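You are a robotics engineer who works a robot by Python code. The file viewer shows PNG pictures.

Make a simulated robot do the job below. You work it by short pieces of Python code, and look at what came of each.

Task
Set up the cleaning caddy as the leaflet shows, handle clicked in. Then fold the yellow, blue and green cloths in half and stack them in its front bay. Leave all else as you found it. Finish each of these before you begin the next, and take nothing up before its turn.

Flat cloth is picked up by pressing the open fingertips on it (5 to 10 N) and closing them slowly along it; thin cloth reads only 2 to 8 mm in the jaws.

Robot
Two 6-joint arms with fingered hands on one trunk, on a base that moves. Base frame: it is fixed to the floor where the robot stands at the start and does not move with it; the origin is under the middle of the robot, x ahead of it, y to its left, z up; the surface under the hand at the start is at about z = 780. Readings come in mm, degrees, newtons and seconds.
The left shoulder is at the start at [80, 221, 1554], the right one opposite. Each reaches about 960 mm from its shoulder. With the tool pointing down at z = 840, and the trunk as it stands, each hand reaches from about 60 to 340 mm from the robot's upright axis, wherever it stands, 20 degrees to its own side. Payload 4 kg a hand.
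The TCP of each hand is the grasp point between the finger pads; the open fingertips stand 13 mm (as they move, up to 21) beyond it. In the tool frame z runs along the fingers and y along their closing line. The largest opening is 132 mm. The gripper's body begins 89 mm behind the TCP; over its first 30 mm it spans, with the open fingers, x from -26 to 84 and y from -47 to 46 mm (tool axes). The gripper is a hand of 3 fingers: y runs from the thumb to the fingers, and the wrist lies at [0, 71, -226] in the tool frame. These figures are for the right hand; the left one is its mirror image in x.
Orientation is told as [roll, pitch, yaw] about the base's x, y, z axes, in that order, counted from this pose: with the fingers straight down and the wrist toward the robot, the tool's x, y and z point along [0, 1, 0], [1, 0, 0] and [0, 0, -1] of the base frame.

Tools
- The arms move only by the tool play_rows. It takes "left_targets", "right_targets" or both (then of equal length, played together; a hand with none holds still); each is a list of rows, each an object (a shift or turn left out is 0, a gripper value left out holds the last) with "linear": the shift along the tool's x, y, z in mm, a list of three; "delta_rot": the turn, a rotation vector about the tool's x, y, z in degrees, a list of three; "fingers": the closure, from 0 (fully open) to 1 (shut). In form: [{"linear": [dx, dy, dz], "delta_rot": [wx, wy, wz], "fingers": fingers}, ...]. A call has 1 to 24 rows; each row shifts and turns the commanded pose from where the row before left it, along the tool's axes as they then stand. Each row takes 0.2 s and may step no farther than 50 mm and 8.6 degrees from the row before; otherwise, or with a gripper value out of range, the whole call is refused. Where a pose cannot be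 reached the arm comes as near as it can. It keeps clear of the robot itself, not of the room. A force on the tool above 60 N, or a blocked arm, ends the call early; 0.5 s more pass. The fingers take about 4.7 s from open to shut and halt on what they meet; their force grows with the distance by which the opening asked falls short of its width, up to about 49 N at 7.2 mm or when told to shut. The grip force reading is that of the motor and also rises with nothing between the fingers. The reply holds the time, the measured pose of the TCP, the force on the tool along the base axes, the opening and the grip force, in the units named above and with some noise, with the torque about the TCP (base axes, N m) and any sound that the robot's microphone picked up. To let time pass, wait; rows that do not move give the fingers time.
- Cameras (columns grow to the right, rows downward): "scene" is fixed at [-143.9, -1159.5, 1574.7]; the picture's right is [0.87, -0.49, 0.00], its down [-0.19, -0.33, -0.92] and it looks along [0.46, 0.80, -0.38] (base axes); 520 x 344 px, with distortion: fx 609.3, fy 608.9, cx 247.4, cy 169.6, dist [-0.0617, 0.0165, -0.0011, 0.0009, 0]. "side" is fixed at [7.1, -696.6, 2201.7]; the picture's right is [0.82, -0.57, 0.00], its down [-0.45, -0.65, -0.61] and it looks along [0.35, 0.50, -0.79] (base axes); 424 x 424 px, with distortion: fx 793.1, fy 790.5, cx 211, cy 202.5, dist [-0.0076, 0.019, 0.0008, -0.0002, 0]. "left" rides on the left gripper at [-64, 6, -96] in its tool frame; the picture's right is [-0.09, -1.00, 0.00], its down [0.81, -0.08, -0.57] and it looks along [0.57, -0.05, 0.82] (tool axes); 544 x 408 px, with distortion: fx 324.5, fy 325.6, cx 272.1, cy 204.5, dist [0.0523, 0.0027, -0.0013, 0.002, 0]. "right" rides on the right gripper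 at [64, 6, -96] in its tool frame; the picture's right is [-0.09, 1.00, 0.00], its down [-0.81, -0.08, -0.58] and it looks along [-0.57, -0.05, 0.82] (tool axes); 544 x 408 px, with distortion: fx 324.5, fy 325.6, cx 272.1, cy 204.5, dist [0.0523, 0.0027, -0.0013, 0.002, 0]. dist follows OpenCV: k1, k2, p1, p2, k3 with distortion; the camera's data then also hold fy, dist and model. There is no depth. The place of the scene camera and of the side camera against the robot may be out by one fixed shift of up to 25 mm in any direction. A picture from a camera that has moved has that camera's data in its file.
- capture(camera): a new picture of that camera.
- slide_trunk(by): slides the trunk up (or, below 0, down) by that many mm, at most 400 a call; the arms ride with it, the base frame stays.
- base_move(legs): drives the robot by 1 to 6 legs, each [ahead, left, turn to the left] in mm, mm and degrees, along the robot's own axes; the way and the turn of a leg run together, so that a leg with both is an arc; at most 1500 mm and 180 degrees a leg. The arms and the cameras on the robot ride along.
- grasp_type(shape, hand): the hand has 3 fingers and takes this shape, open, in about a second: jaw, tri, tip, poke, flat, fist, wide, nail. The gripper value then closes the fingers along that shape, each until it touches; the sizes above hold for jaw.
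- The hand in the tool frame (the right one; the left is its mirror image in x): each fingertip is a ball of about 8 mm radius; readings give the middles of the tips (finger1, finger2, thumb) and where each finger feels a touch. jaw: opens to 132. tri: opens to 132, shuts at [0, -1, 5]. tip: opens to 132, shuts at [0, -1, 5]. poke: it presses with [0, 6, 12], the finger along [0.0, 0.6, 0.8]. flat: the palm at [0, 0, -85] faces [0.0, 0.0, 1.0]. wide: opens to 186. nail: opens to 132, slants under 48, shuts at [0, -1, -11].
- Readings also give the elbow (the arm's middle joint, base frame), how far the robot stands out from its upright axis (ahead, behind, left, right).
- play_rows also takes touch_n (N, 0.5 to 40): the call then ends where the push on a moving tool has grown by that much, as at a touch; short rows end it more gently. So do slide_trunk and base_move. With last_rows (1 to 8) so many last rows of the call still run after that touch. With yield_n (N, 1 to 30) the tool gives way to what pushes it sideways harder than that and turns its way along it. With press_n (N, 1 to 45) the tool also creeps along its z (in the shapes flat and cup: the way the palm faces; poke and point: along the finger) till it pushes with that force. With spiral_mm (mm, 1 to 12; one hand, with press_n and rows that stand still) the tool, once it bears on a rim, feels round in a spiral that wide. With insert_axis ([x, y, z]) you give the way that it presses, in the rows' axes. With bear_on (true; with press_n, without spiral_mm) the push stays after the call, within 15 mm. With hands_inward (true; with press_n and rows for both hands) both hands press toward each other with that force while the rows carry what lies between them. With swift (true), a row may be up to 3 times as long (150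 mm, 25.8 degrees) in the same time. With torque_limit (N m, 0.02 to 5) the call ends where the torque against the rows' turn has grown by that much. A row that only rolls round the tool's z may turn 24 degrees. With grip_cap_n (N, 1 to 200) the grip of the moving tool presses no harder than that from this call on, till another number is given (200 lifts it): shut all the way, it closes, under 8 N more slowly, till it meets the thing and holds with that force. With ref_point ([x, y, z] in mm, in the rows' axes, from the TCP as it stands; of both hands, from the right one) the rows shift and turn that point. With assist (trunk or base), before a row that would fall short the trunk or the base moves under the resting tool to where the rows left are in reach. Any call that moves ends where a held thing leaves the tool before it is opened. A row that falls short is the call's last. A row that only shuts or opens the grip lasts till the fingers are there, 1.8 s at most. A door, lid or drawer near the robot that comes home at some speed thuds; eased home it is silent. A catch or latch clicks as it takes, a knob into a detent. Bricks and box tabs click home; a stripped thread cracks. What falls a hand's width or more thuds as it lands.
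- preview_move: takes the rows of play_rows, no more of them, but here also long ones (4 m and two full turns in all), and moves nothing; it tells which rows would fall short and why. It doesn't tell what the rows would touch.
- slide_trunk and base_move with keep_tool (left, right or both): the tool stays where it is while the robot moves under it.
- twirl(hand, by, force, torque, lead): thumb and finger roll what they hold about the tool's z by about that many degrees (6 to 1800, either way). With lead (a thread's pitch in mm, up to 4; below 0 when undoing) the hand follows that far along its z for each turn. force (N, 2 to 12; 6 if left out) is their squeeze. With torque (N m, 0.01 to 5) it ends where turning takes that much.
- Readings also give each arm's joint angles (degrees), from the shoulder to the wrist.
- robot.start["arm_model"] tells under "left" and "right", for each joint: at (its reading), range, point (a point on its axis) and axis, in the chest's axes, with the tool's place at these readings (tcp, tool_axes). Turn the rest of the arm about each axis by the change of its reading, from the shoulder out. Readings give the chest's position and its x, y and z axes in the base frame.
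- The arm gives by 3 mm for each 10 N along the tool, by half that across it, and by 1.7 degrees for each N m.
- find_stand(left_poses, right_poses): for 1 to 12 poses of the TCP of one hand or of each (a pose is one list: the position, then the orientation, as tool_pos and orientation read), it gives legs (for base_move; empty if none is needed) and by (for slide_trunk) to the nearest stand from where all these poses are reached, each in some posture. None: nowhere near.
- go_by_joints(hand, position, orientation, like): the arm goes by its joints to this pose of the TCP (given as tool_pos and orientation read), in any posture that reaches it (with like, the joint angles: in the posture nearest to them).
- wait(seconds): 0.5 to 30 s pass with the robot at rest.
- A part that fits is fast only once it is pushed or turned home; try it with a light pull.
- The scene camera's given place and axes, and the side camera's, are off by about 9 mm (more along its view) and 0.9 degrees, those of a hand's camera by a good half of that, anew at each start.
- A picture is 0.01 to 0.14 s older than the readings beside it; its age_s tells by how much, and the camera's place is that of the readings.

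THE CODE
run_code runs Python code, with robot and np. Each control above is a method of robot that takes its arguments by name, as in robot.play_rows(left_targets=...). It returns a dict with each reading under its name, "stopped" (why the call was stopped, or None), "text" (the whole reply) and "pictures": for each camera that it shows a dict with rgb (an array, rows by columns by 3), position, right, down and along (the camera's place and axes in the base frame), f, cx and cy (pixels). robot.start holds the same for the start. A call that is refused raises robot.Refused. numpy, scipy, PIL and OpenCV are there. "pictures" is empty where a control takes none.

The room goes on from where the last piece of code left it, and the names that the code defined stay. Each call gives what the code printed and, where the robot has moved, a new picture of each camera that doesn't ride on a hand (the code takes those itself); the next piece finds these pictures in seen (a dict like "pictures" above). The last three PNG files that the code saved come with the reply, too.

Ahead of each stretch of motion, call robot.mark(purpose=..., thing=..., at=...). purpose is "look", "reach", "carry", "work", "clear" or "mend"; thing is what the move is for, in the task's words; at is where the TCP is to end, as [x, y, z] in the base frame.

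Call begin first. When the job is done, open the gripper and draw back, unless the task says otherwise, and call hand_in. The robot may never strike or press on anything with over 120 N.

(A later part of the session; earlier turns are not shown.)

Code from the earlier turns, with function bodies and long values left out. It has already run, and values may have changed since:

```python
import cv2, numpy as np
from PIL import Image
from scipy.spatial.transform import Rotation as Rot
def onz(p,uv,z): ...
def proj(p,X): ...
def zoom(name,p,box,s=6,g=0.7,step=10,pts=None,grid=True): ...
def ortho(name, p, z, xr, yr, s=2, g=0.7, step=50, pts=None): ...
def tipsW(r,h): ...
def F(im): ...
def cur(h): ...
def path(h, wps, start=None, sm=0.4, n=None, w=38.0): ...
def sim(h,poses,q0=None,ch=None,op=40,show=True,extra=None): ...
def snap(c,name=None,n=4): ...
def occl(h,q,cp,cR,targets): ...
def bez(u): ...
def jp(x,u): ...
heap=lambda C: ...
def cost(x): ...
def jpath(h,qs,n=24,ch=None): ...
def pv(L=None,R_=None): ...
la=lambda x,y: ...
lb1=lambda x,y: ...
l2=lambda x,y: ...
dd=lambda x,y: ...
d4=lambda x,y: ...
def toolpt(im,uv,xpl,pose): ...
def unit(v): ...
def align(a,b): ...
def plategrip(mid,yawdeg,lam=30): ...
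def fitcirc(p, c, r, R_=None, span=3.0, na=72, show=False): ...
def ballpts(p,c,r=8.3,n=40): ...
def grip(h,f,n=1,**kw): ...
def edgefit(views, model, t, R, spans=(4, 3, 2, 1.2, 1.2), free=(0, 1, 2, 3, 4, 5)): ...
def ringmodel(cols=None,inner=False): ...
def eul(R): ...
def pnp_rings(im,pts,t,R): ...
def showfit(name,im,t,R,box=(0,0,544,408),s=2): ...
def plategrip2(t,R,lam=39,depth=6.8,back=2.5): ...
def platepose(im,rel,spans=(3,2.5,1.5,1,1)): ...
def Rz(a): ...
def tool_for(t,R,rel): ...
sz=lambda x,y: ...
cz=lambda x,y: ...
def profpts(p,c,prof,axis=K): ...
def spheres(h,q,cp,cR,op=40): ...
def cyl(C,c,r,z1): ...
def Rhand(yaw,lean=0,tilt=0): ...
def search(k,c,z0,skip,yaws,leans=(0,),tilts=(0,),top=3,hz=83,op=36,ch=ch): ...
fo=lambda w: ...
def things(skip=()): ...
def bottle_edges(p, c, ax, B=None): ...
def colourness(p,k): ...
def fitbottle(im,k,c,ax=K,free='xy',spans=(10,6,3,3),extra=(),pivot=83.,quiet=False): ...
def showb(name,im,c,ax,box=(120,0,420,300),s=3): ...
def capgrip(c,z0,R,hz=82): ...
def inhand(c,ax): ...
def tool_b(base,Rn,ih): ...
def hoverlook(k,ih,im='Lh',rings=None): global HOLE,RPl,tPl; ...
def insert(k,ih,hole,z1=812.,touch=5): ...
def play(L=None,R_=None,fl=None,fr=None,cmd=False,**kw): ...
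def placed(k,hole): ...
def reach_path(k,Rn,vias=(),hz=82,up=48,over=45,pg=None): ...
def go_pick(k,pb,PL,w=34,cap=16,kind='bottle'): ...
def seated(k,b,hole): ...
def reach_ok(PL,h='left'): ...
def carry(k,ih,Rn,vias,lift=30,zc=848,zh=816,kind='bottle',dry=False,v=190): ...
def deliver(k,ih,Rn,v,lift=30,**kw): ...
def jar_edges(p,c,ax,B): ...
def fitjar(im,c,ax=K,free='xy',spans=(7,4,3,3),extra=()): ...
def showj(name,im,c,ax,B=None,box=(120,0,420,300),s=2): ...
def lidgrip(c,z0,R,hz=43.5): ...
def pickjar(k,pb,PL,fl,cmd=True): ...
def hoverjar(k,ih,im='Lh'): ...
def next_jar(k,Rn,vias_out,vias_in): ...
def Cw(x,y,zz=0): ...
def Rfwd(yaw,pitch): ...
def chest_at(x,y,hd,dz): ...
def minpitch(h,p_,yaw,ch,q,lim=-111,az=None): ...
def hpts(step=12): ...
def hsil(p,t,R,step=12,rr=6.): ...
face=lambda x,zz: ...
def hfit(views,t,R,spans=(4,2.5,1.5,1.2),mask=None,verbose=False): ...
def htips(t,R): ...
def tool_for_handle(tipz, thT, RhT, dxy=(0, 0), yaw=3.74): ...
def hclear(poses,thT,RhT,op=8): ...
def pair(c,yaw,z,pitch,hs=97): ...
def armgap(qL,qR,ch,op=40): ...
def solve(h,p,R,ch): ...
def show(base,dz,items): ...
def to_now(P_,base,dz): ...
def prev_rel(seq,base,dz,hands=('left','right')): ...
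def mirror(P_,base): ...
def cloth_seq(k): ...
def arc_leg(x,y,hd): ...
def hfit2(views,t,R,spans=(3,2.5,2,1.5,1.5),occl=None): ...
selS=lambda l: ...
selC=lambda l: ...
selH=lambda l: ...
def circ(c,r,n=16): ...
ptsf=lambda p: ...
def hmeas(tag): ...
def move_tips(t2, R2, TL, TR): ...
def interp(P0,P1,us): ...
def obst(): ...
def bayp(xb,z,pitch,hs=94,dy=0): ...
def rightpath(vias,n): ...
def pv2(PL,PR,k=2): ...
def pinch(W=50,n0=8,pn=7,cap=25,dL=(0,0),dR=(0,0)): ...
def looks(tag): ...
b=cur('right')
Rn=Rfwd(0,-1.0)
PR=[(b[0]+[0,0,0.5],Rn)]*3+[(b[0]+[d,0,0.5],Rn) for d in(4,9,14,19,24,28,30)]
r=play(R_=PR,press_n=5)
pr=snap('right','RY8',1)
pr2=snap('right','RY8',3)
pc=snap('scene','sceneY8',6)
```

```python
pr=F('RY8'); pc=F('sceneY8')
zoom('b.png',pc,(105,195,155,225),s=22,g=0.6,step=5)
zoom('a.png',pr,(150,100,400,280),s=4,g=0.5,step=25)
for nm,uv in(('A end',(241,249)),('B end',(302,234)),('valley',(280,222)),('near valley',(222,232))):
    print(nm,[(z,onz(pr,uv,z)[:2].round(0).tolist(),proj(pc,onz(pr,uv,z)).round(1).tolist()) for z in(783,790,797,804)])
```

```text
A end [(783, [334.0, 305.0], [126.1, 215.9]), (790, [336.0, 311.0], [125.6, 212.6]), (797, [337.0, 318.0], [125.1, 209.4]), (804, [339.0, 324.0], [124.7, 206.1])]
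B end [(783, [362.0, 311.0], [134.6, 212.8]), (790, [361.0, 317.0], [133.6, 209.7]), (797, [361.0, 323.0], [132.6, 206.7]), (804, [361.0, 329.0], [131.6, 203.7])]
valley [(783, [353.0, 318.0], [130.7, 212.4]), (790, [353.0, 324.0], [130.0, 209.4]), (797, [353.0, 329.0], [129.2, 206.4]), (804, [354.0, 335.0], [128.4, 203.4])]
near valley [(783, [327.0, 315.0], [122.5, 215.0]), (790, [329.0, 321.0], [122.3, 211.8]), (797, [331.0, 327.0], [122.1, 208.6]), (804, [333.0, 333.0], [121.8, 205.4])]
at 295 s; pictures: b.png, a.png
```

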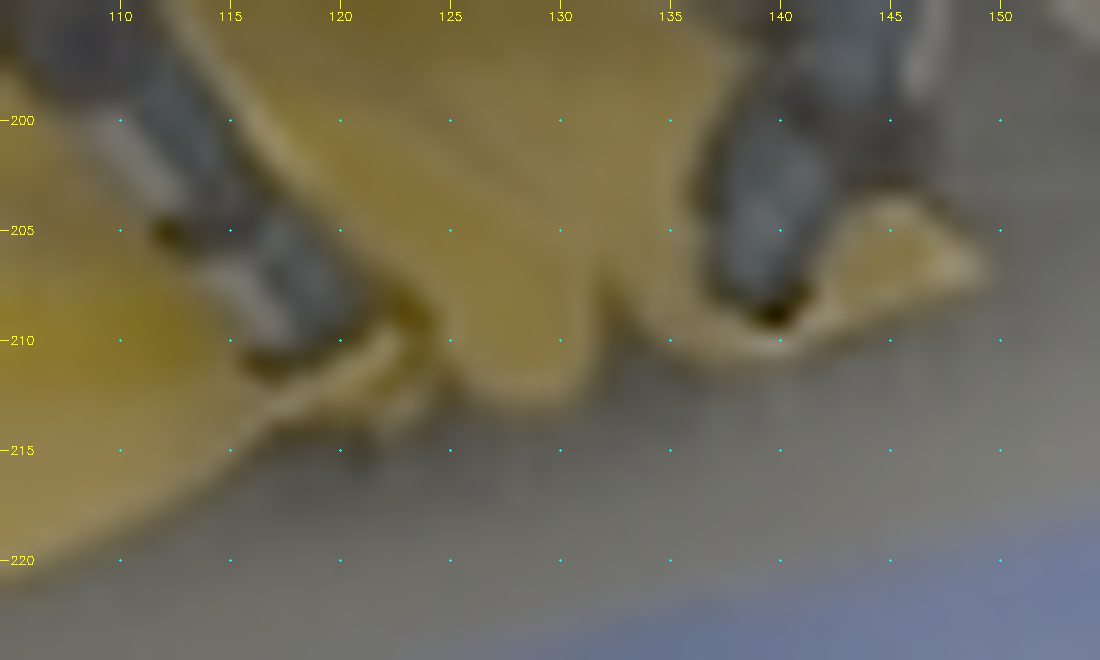

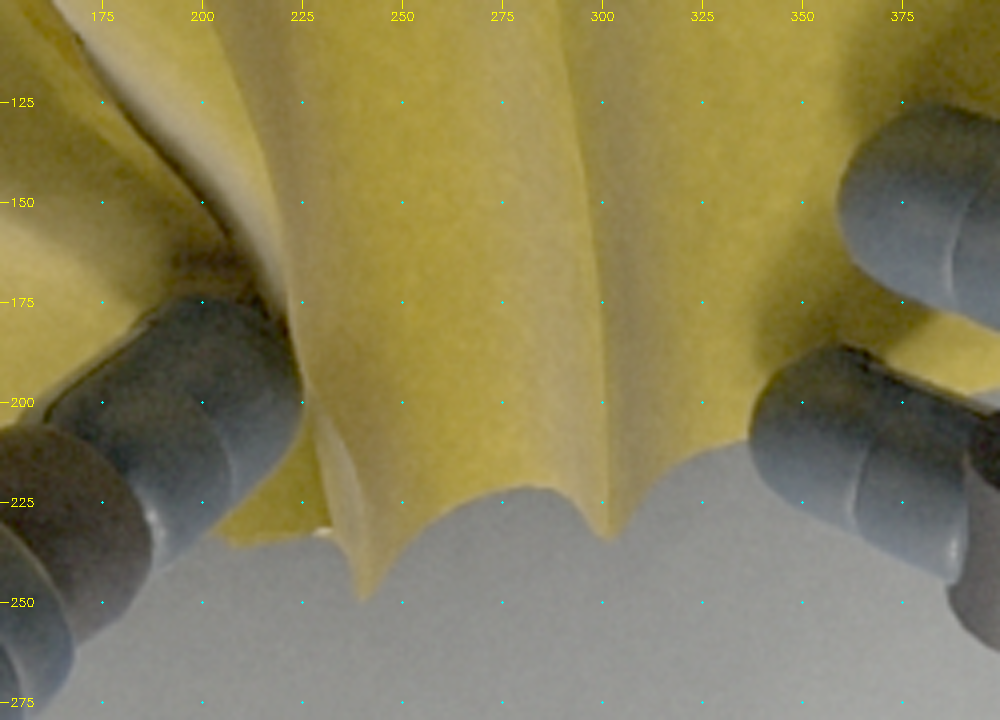

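```python
b=cur('right'); Rn=Rfwd(0,6); p1=b[0]+[-2,0,2.5]
PR=[(b[0]+[0,0,1.5],Rfwd(0,3)),(p1,Rn)]+[(p1+[-d,0,0],Rn) for d in(2,4,7,10,13,16,18)]
r=play(R_=PR,fr=fo(84),press_n=4); print(r['right_fingertips'],tipsW(r,'right').round(1).tolist())
pr=snap('right','RY9',1); pc=snap('scene','sceneY9',3)
zoom('a.png',pr,(0,0,544,408),s=2,g=0.55,step=50)
zoom('b.png',pc,(45,170,155,235),s=10,g=0.7,step=10)
```

```text
t=297.4 stopped: None {}
  right [331.8, 338.3, 799.4] [0.3, -5.5, 0.0] F [2.8, 0.3, 3.5] T [0.01, 0.14, -0.01] w 85.3 g 0.1 q [-59.8, 21.6, 0.0, 48.5, 29.4, -89.0, 54.2]
  extra {"right joints allow a turn about the tool's z of": [100.0, -90.0]}
[[11.3, 49.5, 6.0], [-12.0, 49.5, 6.5], [-0.5, -50.8, 3.4]] [[381.6, 349.6, 798.2], [381.7, 326.3, 797.6], [281.6, 337.8, 791.1]]
at 297 s; pictures: scene, side, a.png, b.png
```

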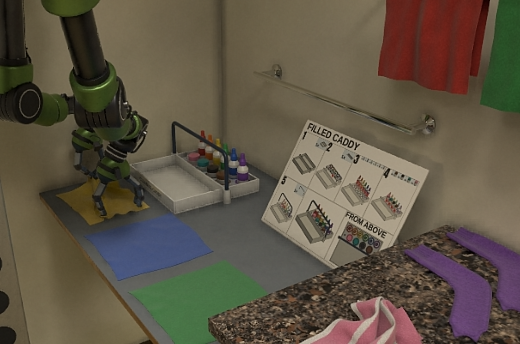

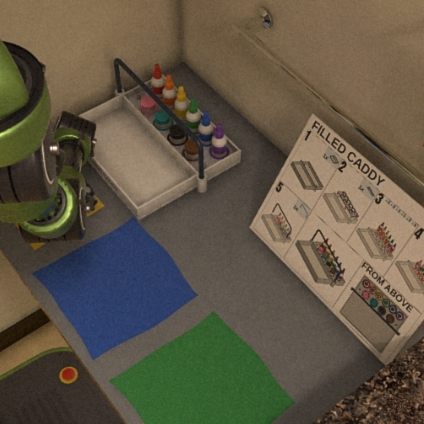

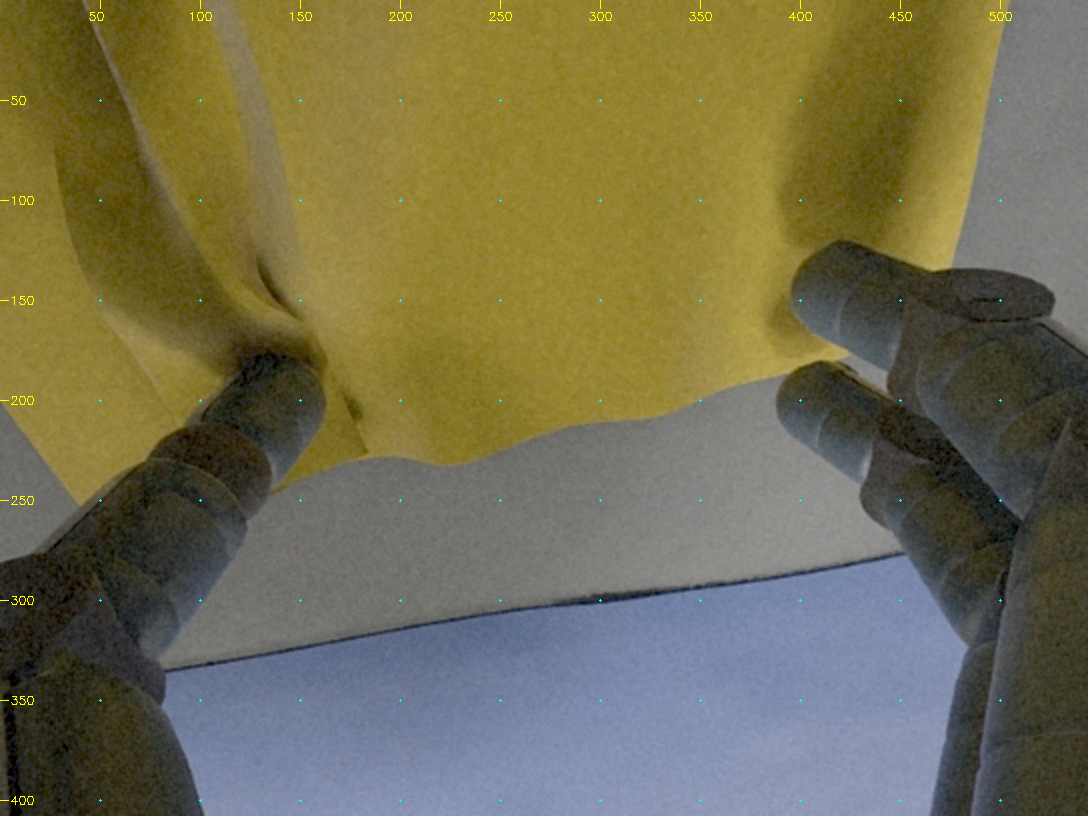

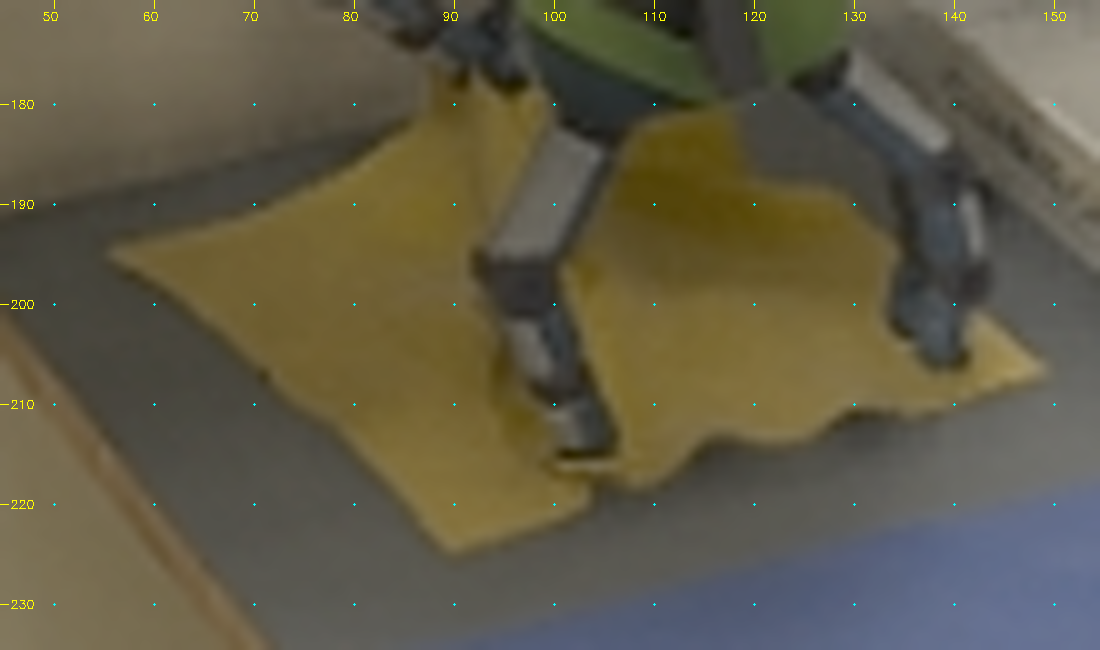

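```python
pr=snap('right','RY9',8); pc=snap('scene','sceneY9',12)
ia=ortho(None,pr,783,(200,440),(285,400),s=4,g=0.5,step=25); ib=ortho(None,pc,783,(200,440),(285,400),s=4,g=0.6,step=25)
Image.fromarray(np.hstack([ia,ib])).save('a.png')
zoom('b.png',pc,(85,195,155,230),s=16,g=0.6,step=5)
pl=snap('left','LY9',3); zoom('c.png',pl,(0,0,544,300),s=2,g=0.55,grid=False)
```

```text
at 297 s; pictures: a.png, b.png, c.png
```

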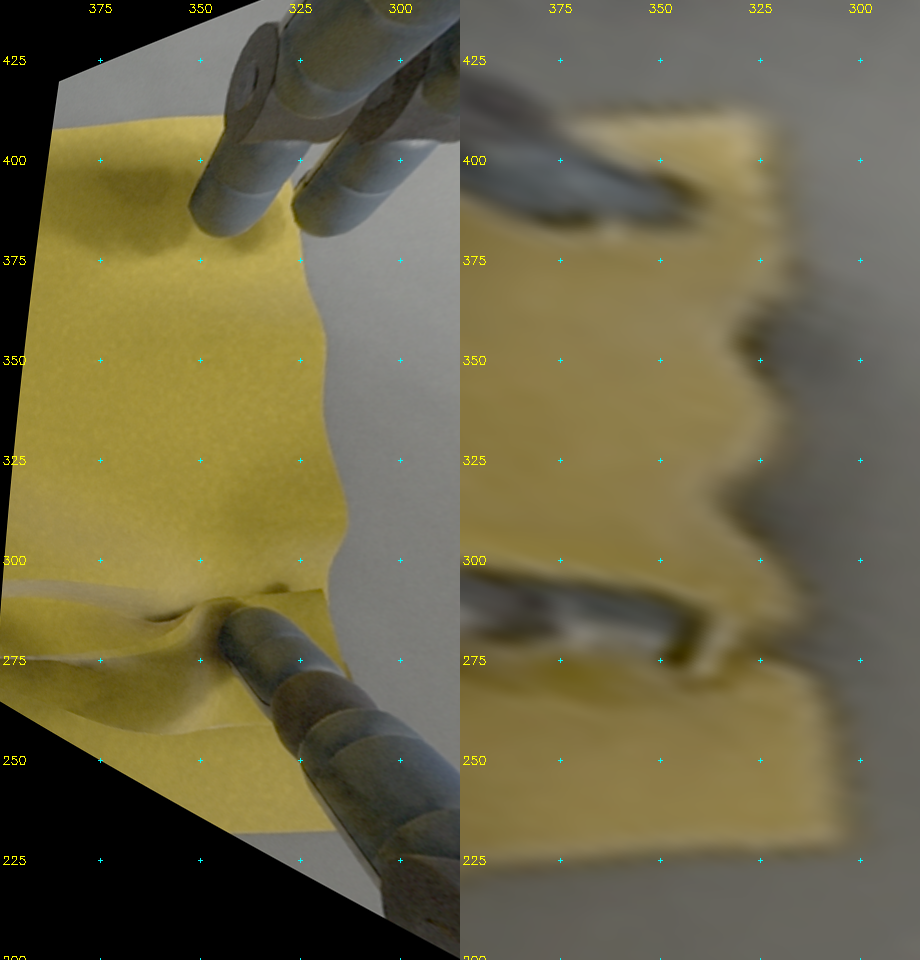

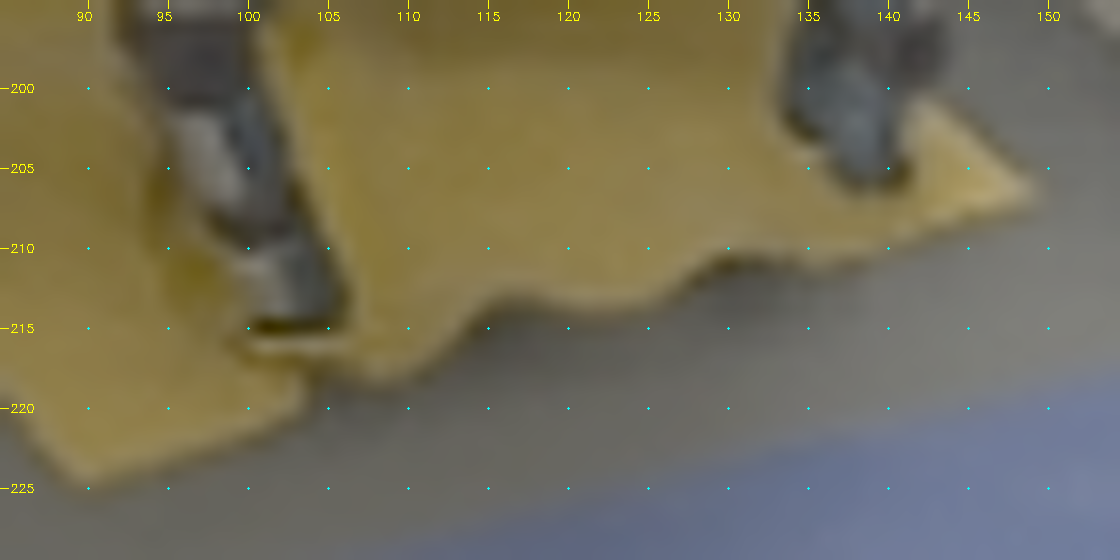

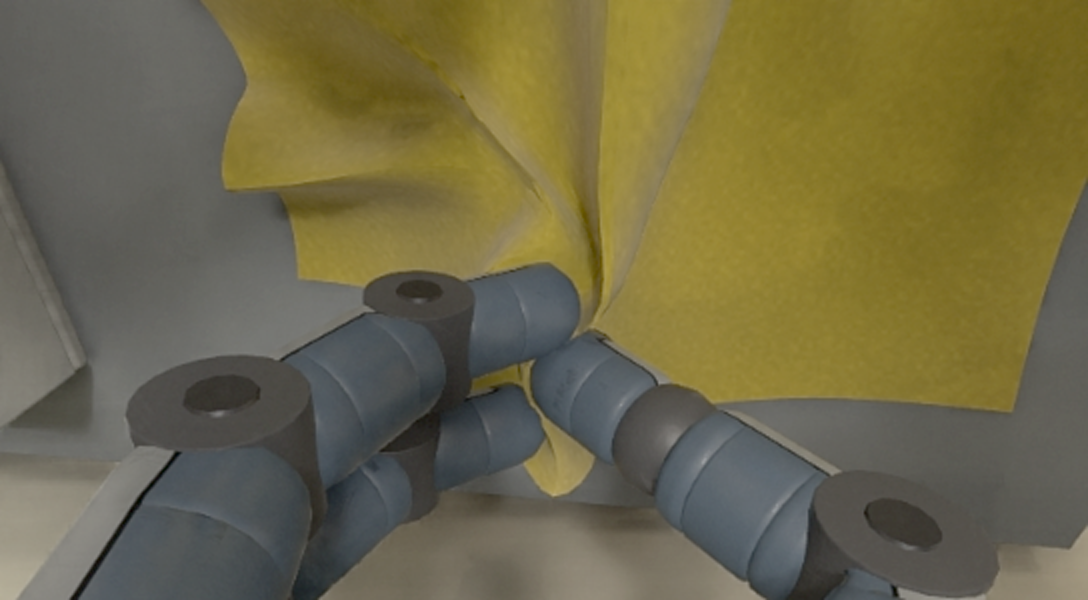

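```python
b=cur('right'); Rn=Rfwd(0,6)
P1=path('right',[(b[0]+[-3,0,13],Rn,70),((294,338,812),Rn,90),((293,338,801),Rn,50)],sm=0.25)
P2=[(np.array([293.-d,338,799]),Rn) for d in(0,0,0,3,9,16,23,30,37,44,50,54)]
sim('right',P1+P2,op=85,extra=obst()); ok_=reach_ok(P1+P2,'right')
if ok_:
    r=play(R_=P1)
    r=play(R_=P2,press_n=4); print(tipsW(r,'right').round(1).tolist())
    pr=snap('right','RY10',1); pc=snap('scene','sceneY10',4)
    zoom('a.png',pr,(0,0,544,408),s=2,g=0.55,step=50)
    zoom('b.png',pc,(45,170,155,235),s=10,g=0.7,step=10)
    ortho('c.png',pc,781.5,(160,470),(280,600),s=3,g=0.7)
```

```text
right 18 rows; ik err 0.2 end [-70.  14.  59.  32. -87.  65.] min [-70.  14.  49.  29. -91.  55.] max [-60.  22.  59.  32. -87.  65.] 
    [(55, 'front', 'fing', 0), (88, 'sides', 'fing', 0), (95, 'table', 'palm', 6), (166, 'lwall', 'cam', 14)]
preview: every row is in reach
t=299.0 stopped: None {}
  right [292.1, 337.8, 800.6] [-0.1, -6.1, 0.2] F [1.4, -0.9, 4.6] T [-0.1, 0.3, 0.1] w 85.3 g 0.0 q [-64.3, 17.5, 0.0, 55.0, 30.1, -88.9, 59.3]
  extra {"right joints allow a turn about the tool's z of": [100.0, -60.0]}
t=302.2 stopped: None {}
  right [239.8, 338.9, 799.0] [0.1, -5.9, -0.1] F [3.7, 0.9, 6.1] T [-0.01, 0.37, -0.04] w 85.0 g 0.0 q [-70.4, 13.8, 0.0, 60.1, 31.9, -86.9, 65.0]
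  extra {'right_touch': [None, None, [-0.6, -57.5, 12.5]], "right joints allow a turn about the tool's z of": [90.0, -40.0]}
[[289.7, 350.1, 798.1], [289.7, 326.8, 797.6], [188.7, 339.8, 789.2]]
at 302 s; pictures: scene, side, a.png, b.png, c.png
```

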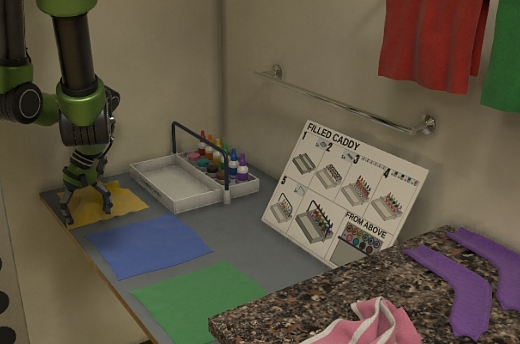

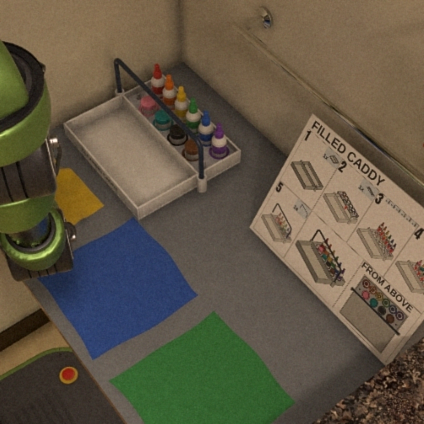

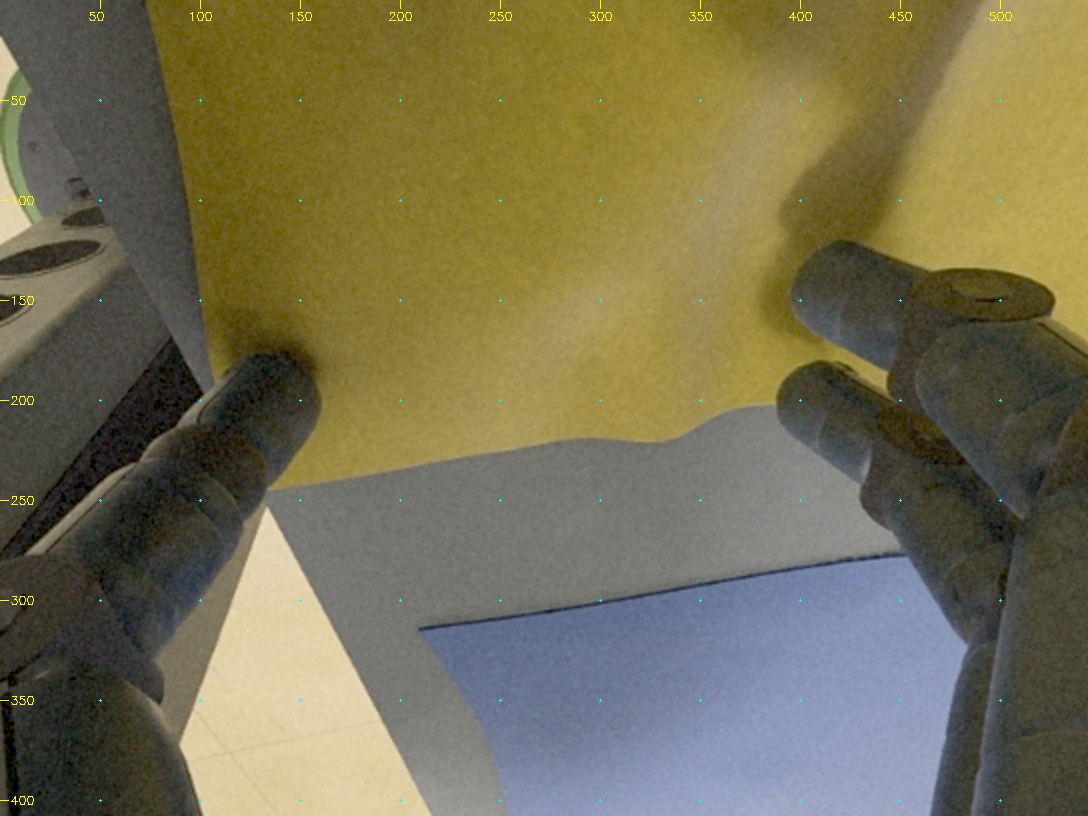

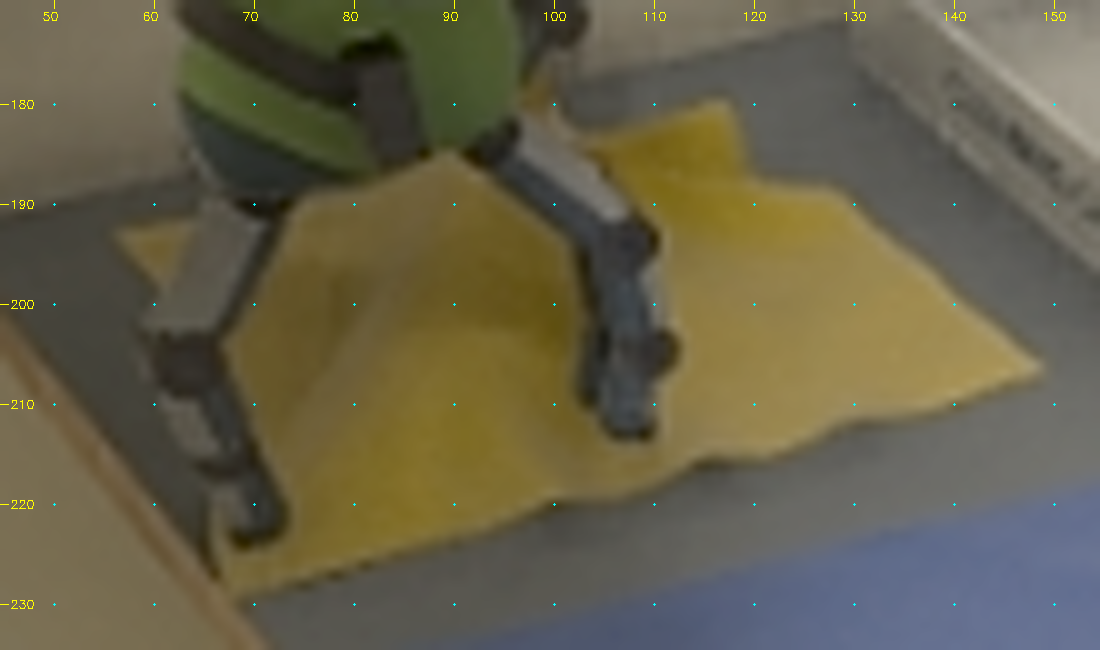

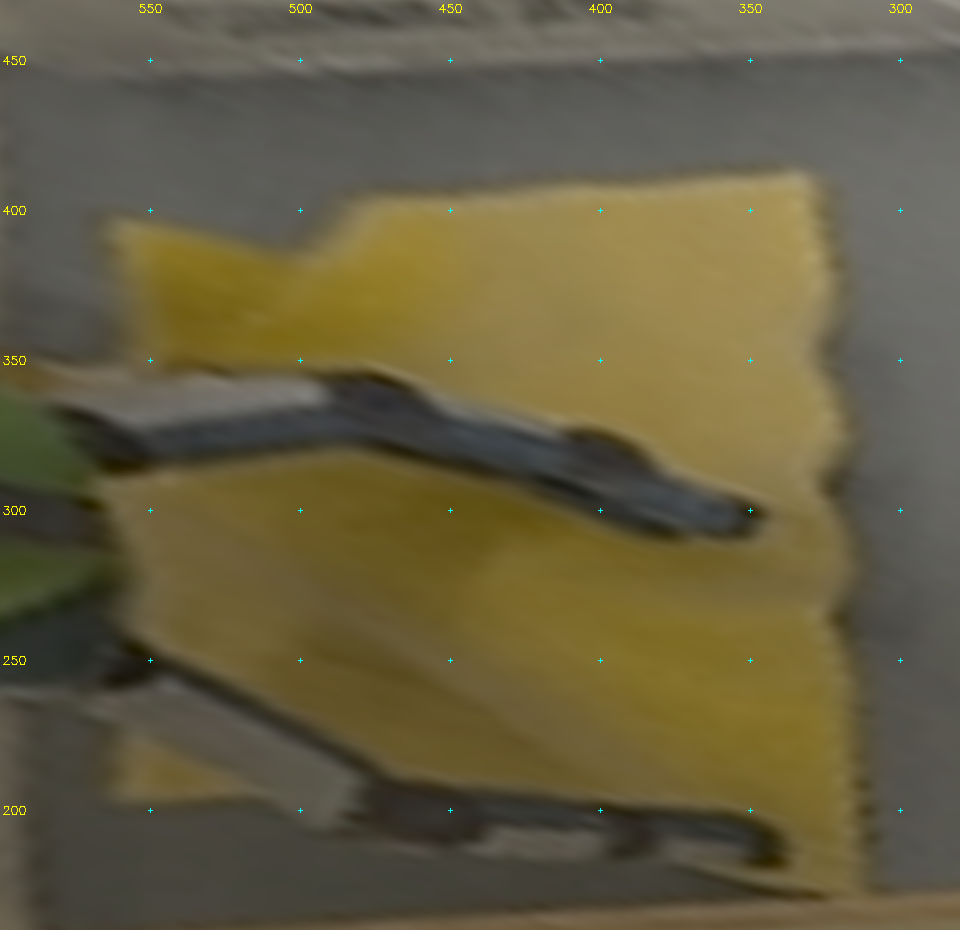

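```python
b=cur('right'); Rp=Rfwd(0,2.4); pg=np.array([303.,339,800])
P1=path('right',[(b[0]+[3,0,14],Rfwd(0,5),70),(pg+[-6,0,14],Rp,70),(pg,Rp,45)],sm=0.25)
r=play(R_=P1,fr=fo(47))
pr=snap('right','RY11',2); ia=ortho(None,pr,783,(240,380),(290,400),s=5,g=0.5,step=25)
b=cur('right'); pg2=np.array([303.,339,797])
r=play(R_=[(pg2,b[1])]*8,fr=[fo(47)]*5+[1.0]*3,press_n=8,grip_cap_n=25); print(r['right_fingertips'],tipsW(r,'right').round(1).tolist())
pr=snap('right','RY12',2); pc=snap('scene','sceneY12',4)
zoom('a.png',pr,(100,0,440,280),s=3,g=0.55,grid=False)
zoom('b.png',pc,(45,170,155,235),s=10,g=0.7,step=10)
Image.fromarray(ia).save('c.png')
```

```text
t=304.3 stopped: None {}
  right [301.6, 337.9, 797.4] [0.0, -2.5, 0.0] F [0.0, -0.1, 0.5] T [-0.03, 0.02, 0.03] w 45.8 g 0.2 q [-61.7, 20.3, 0.0, 49.6, 32.4, -89.8, 55.9]
  extra {"right joints allow a turn about the tool's z of": [100.0, -70.0]}
t=308.8 stopped: None {}
  right [304.2, 339.9, 794.9] [0.0, -2.4, 0.1] F [-0.9, -0.6, 7.3] T [-0.07, 0.03, 0.03] w 8.2 g 25.4 q [-61.5, 21.5, 0.0, 47.3, 32.4, -89.0, 55.0]
  extra {'left_mean force': [-0.07, -0.63, -0.52], 'right_mean force': [-1.82, -1.28, 7.58], "right joints allow a turn about the tool's z of": [100.0, -80.0]}
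[[11.8, -6.7, 2.0], [-12.5, -4.5, 1.9], [-0.5, -17.7, 1.7]] [[297.6, 351.7, 792.6], [299.8, 327.4, 792.8], [286.6, 339.4, 792.5]]
at 309 s; pictures: scene, side, a.png, b.png, c.png
```

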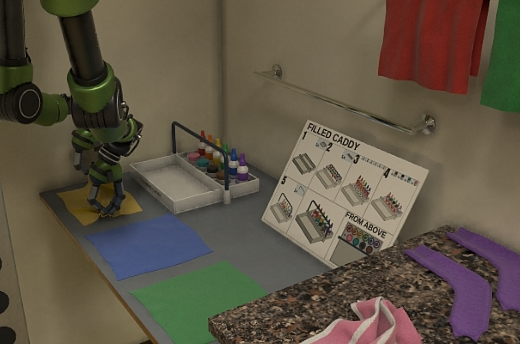

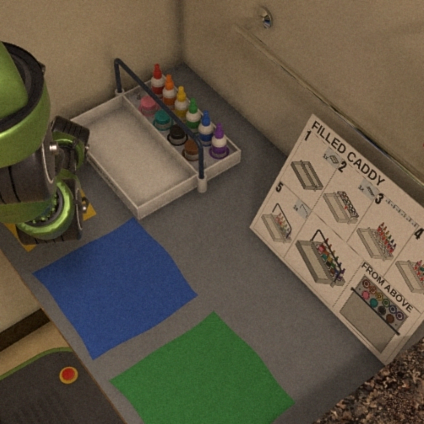

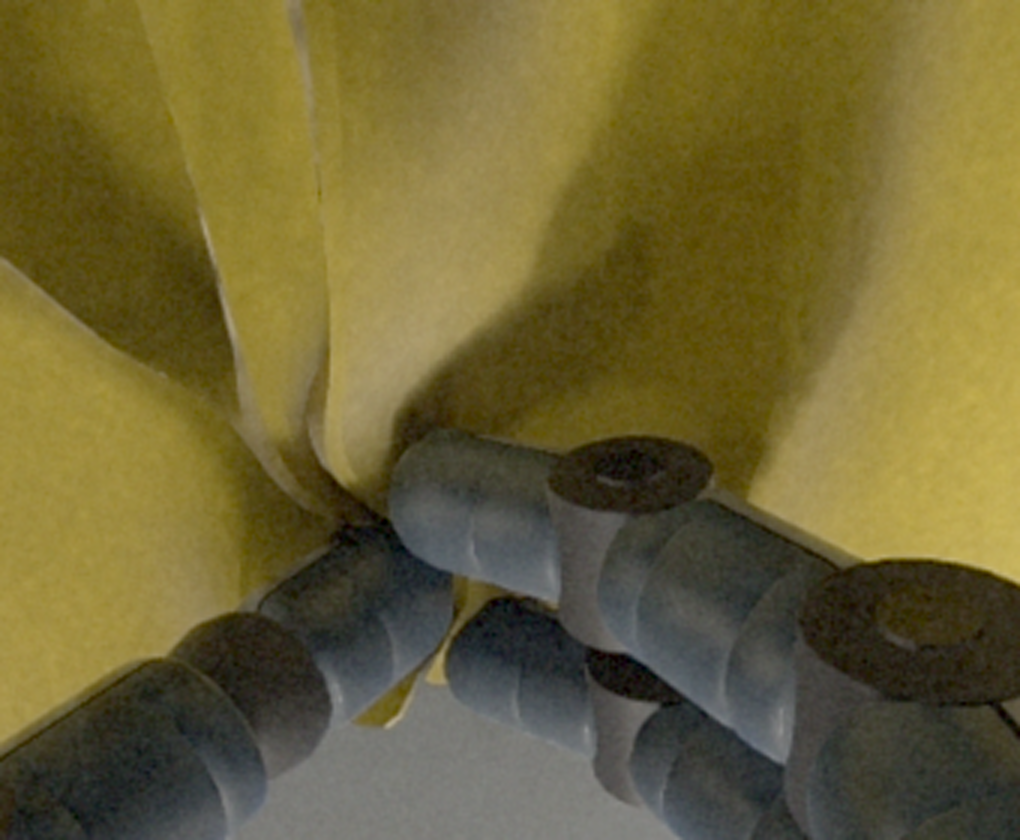

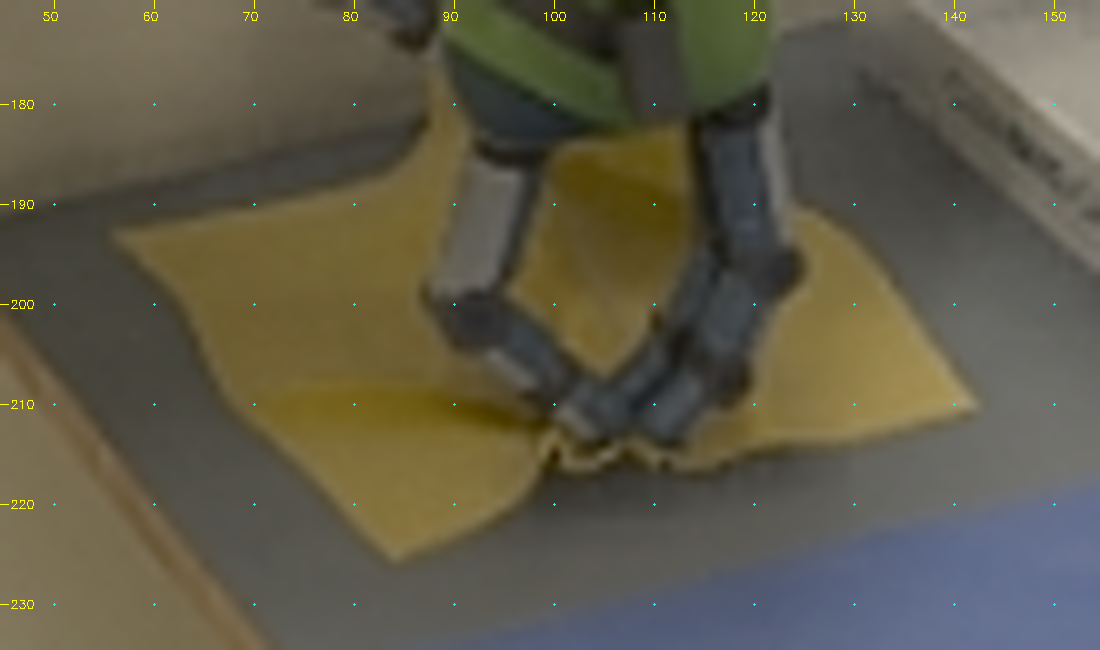

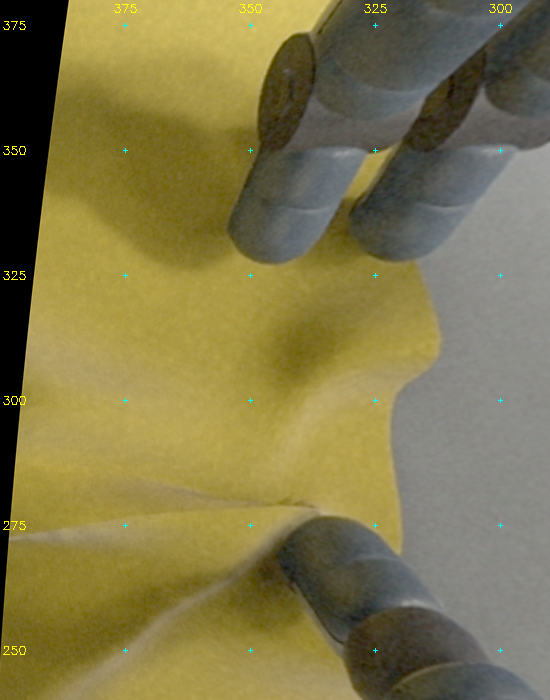

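```python
robot.mark(purpose='work',thing='yellow cloth',at=[350,522,930])
a=cur('left'); b=cur('right')
PL=path('left',[((321,523.5,858),Rfwd(0,10),30)],sm=0.3,n=7); PR=path('right',[((312,338,825),Rfwd(0,6),50),((322,337,856),Rfwd(0,10),60)],sm=0.3,n=7)
r=play(L=PL,R_=PR); print(r['left_fingertips'],r['right_fingertips']); looks('Y13')
zoom('b.png',F('sceneY13'),(45,150,165,235),s=9,g=0.7,grid=False)
```

```text
t=310.8 stopped: None {}
  left [321.6, 524.0, 857.6] [-0.2, -9.9, -0.1] F [-0.2, -0.6, -0.3] T [0.04, -0.02, -0.04] w 6.0 g 25.1 q [37.0, -16.5, 0.0, 103.7, -18.8, -110.8, -40.4]
  right [320.9, 336.2, 853.2] [0.0, -10.2, 0.0] F [-0.3, 0.3, -0.7] T [0.0, -0.05, 0.0] w 6.8 g 25.1 q [-62.9, 14.7, 0.0, 68.8, 26.5, -97.2, 63.2]
  extra {"left joints allow a turn about the tool's z of": [40.0, -10.0], "right joints allow a turn about the tool's z of": [100.0, -60.0]}
[[-11.8, -0.9, 4.1], [11.8, 2.7, 1.1], [0.3, -10.0, 1.2]] [[12.5, -6.0, 1.5], [-12.5, -6.2, 2.4], [-0.2, -16.7, 0.8]]
at 311 s; pictures: scene, side, a.png, c.png, b.png
```

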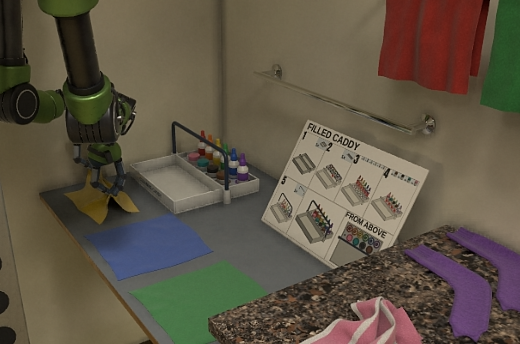

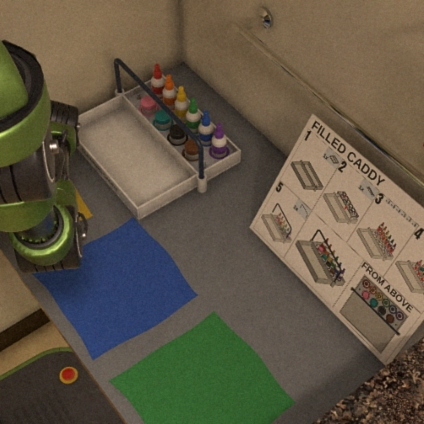

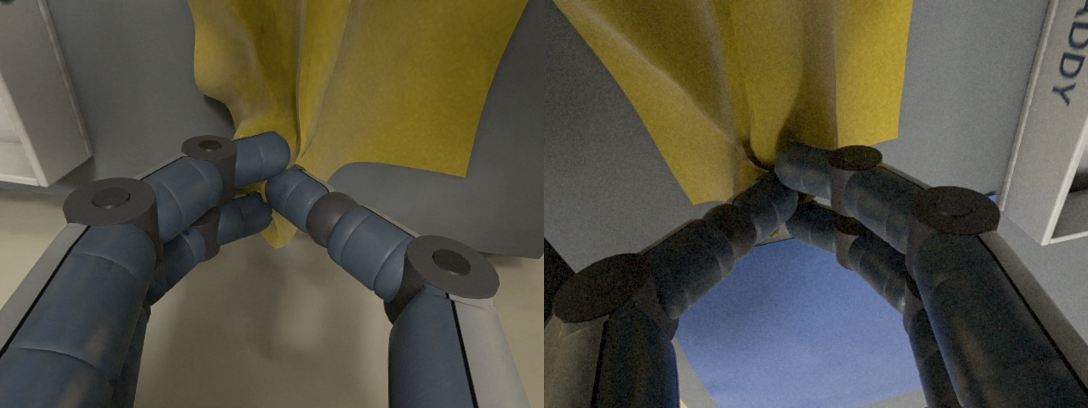

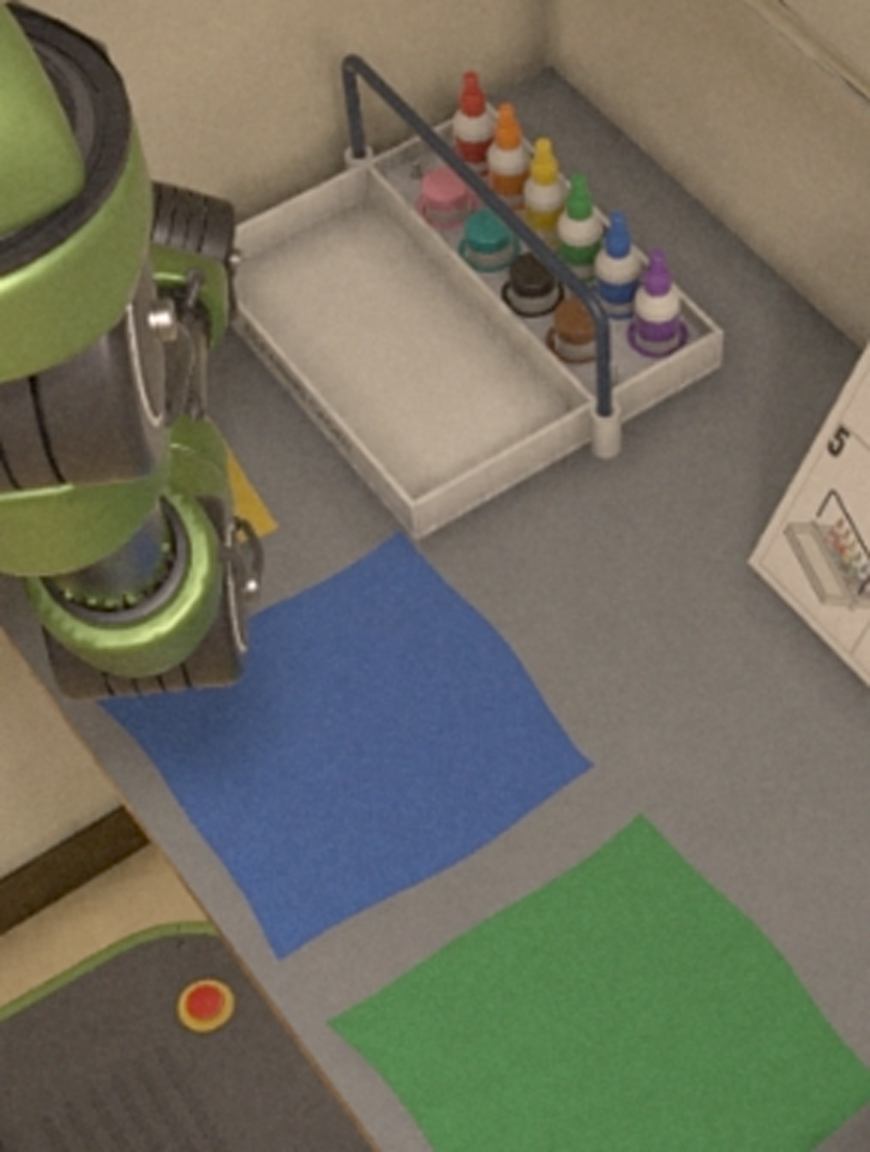

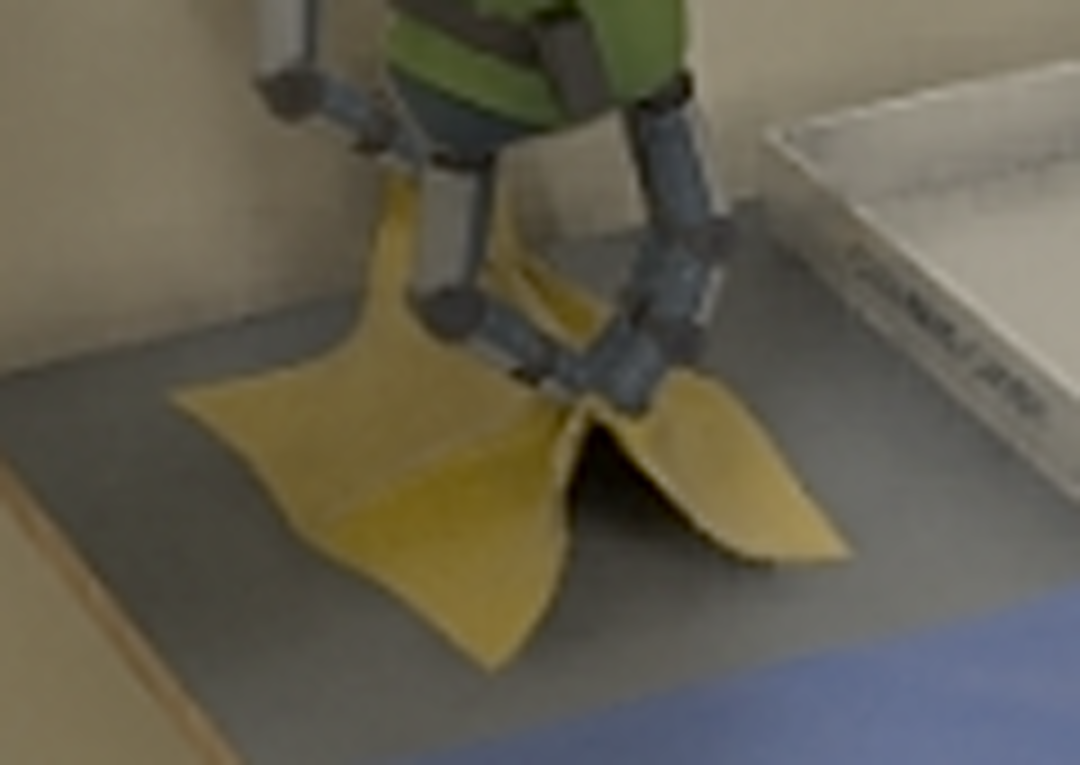

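```python
OFF={'left':np.array([0,-4.5,4.]),'right':np.array([0,-11.,4.])}
def hold(c,yaw,z,pitch,hs):
    a,b=pair(c,yaw,z,pitch,hs); return (a[0]-a[1]@OFF['left'],a[1]),(b[0]-b[1]@OFF['right'],b[1])
def path2(wps,sm=0.4,startL=None,startR=None):
    # wps: ((poseL,poseR),speed); equal timing for both hands
    sL_=startL or cur('left'); sR_=startR or cur('right'); WL=[];WR=[]; a0,b0=sL_,sR_
    for (a,b),v in wps:
        dl=np.linalg.norm(a[0]-a0[0]); dr=np.linalg.norm(b[0]-b0[0])
        ang=max(np.degrees(Rot.from_matrix(a[1]@a0[1].T).magnitude()),np.degrees(Rot.from_matrix(b[1]@b0[1].T).magnitude()))
        T=max(max(dl,dr)/v,ang/36,0.03); WL.append((a[0],a[1],max(dl,1e-3)/T)); WR.append((b[0],b[1],max(dr,1e-3)/T)); a0,b0=a,b
    PL=path('left',WL,start=sL_,sm=sm,w=1e3); PR=path('right',WR,start=sR_,sm=sm,w=1e3,n=len(PL)); return PL,PR
def check2(PL,PR,op=8):
    sim('left',PL,op=op,extra=obst()); sim('right',PR,op=op,extra=obst()); return pv2(PL,PR,k=1 if len(PL)<=24 else 2)
PL,PR=path2([(hold((345,429),0,920,22,94.5),90),(hold((405,424),0.8,968,34,94.5),90)])
if check2(PL,PR):
    r=play(L=PL,R_=PR); print(r['left_fingertips'],r['right_fingertips']); looks('Y14')
    pc=snap('scene','sceneY14',8); zoom('b.png',pc,(75,110,195,230),s=8,g=0.7,step=10)
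```

```text
left 11 rows; ik err 0.2 end [  38.  -19.  123.   -4. -109.  -38.] min [  37.  -19.  104.  -18. -111.  -43.] max [  40.  -16.  123.   -4. -109.  -38.] 
    [(13, 'lwall', 'wrist', 0), (100, 'front', 'fing', 0), (103, 'sides', 'fing', 0), (156, 'table', 'palm', 0)]
right 11 rows; ik err 0.2 end [ -63.   13.   91.    6. -106.   63.] min [ -64.   12.   69.    6. -106.   63.] max [-63.  15.  91.  26. -97.  67.] 
    [(104, 'front', 'fing', 0), (126, 'sides', 'fing', 0), (152, 'table', 'palm', 0), (171, 'lwall', 'cam', 0)]
preview: ['every row is in reach']
t=313.6 stopped: None {}
  left [404.6, 518.5, 974.2] [0.2, -34.1, 0.9] F [-0.1, -0.5, -1.2] T [-0.04, -0.05, -0.1] w 6.0 g 25.1 q [37.8, -19.3, 0.0, 124.0, -3.9, -109.1, -38.0]
  right [413.3, 329.4, 977.7] [-0.2, -33.9, 0.6] F [-0.9, 1.1, -0.1] T [-0.07, -0.1, -0.02] w 6.6 g 25.4 q [-63.0, 12.4, 0.0, 91.4, 5.5, -106.6, 64.1]
  extra {"left joints allow a turn about the tool's z of": [30.0, -10.0], "right joints allow a turn about the tool's z of": [100.0, -20.0]}
[[-11.8, -0.9, 4.1], [11.8, 2.7, 1.1], [0.3, -10.0, 1.2]] [[12.5, -6.0, 1.5], [-12.0, -6.9, 1.8], [-0.2, -16.7, 0.8]]
at 314 s; pictures: scene, side, a.png, c.png, b.png
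```

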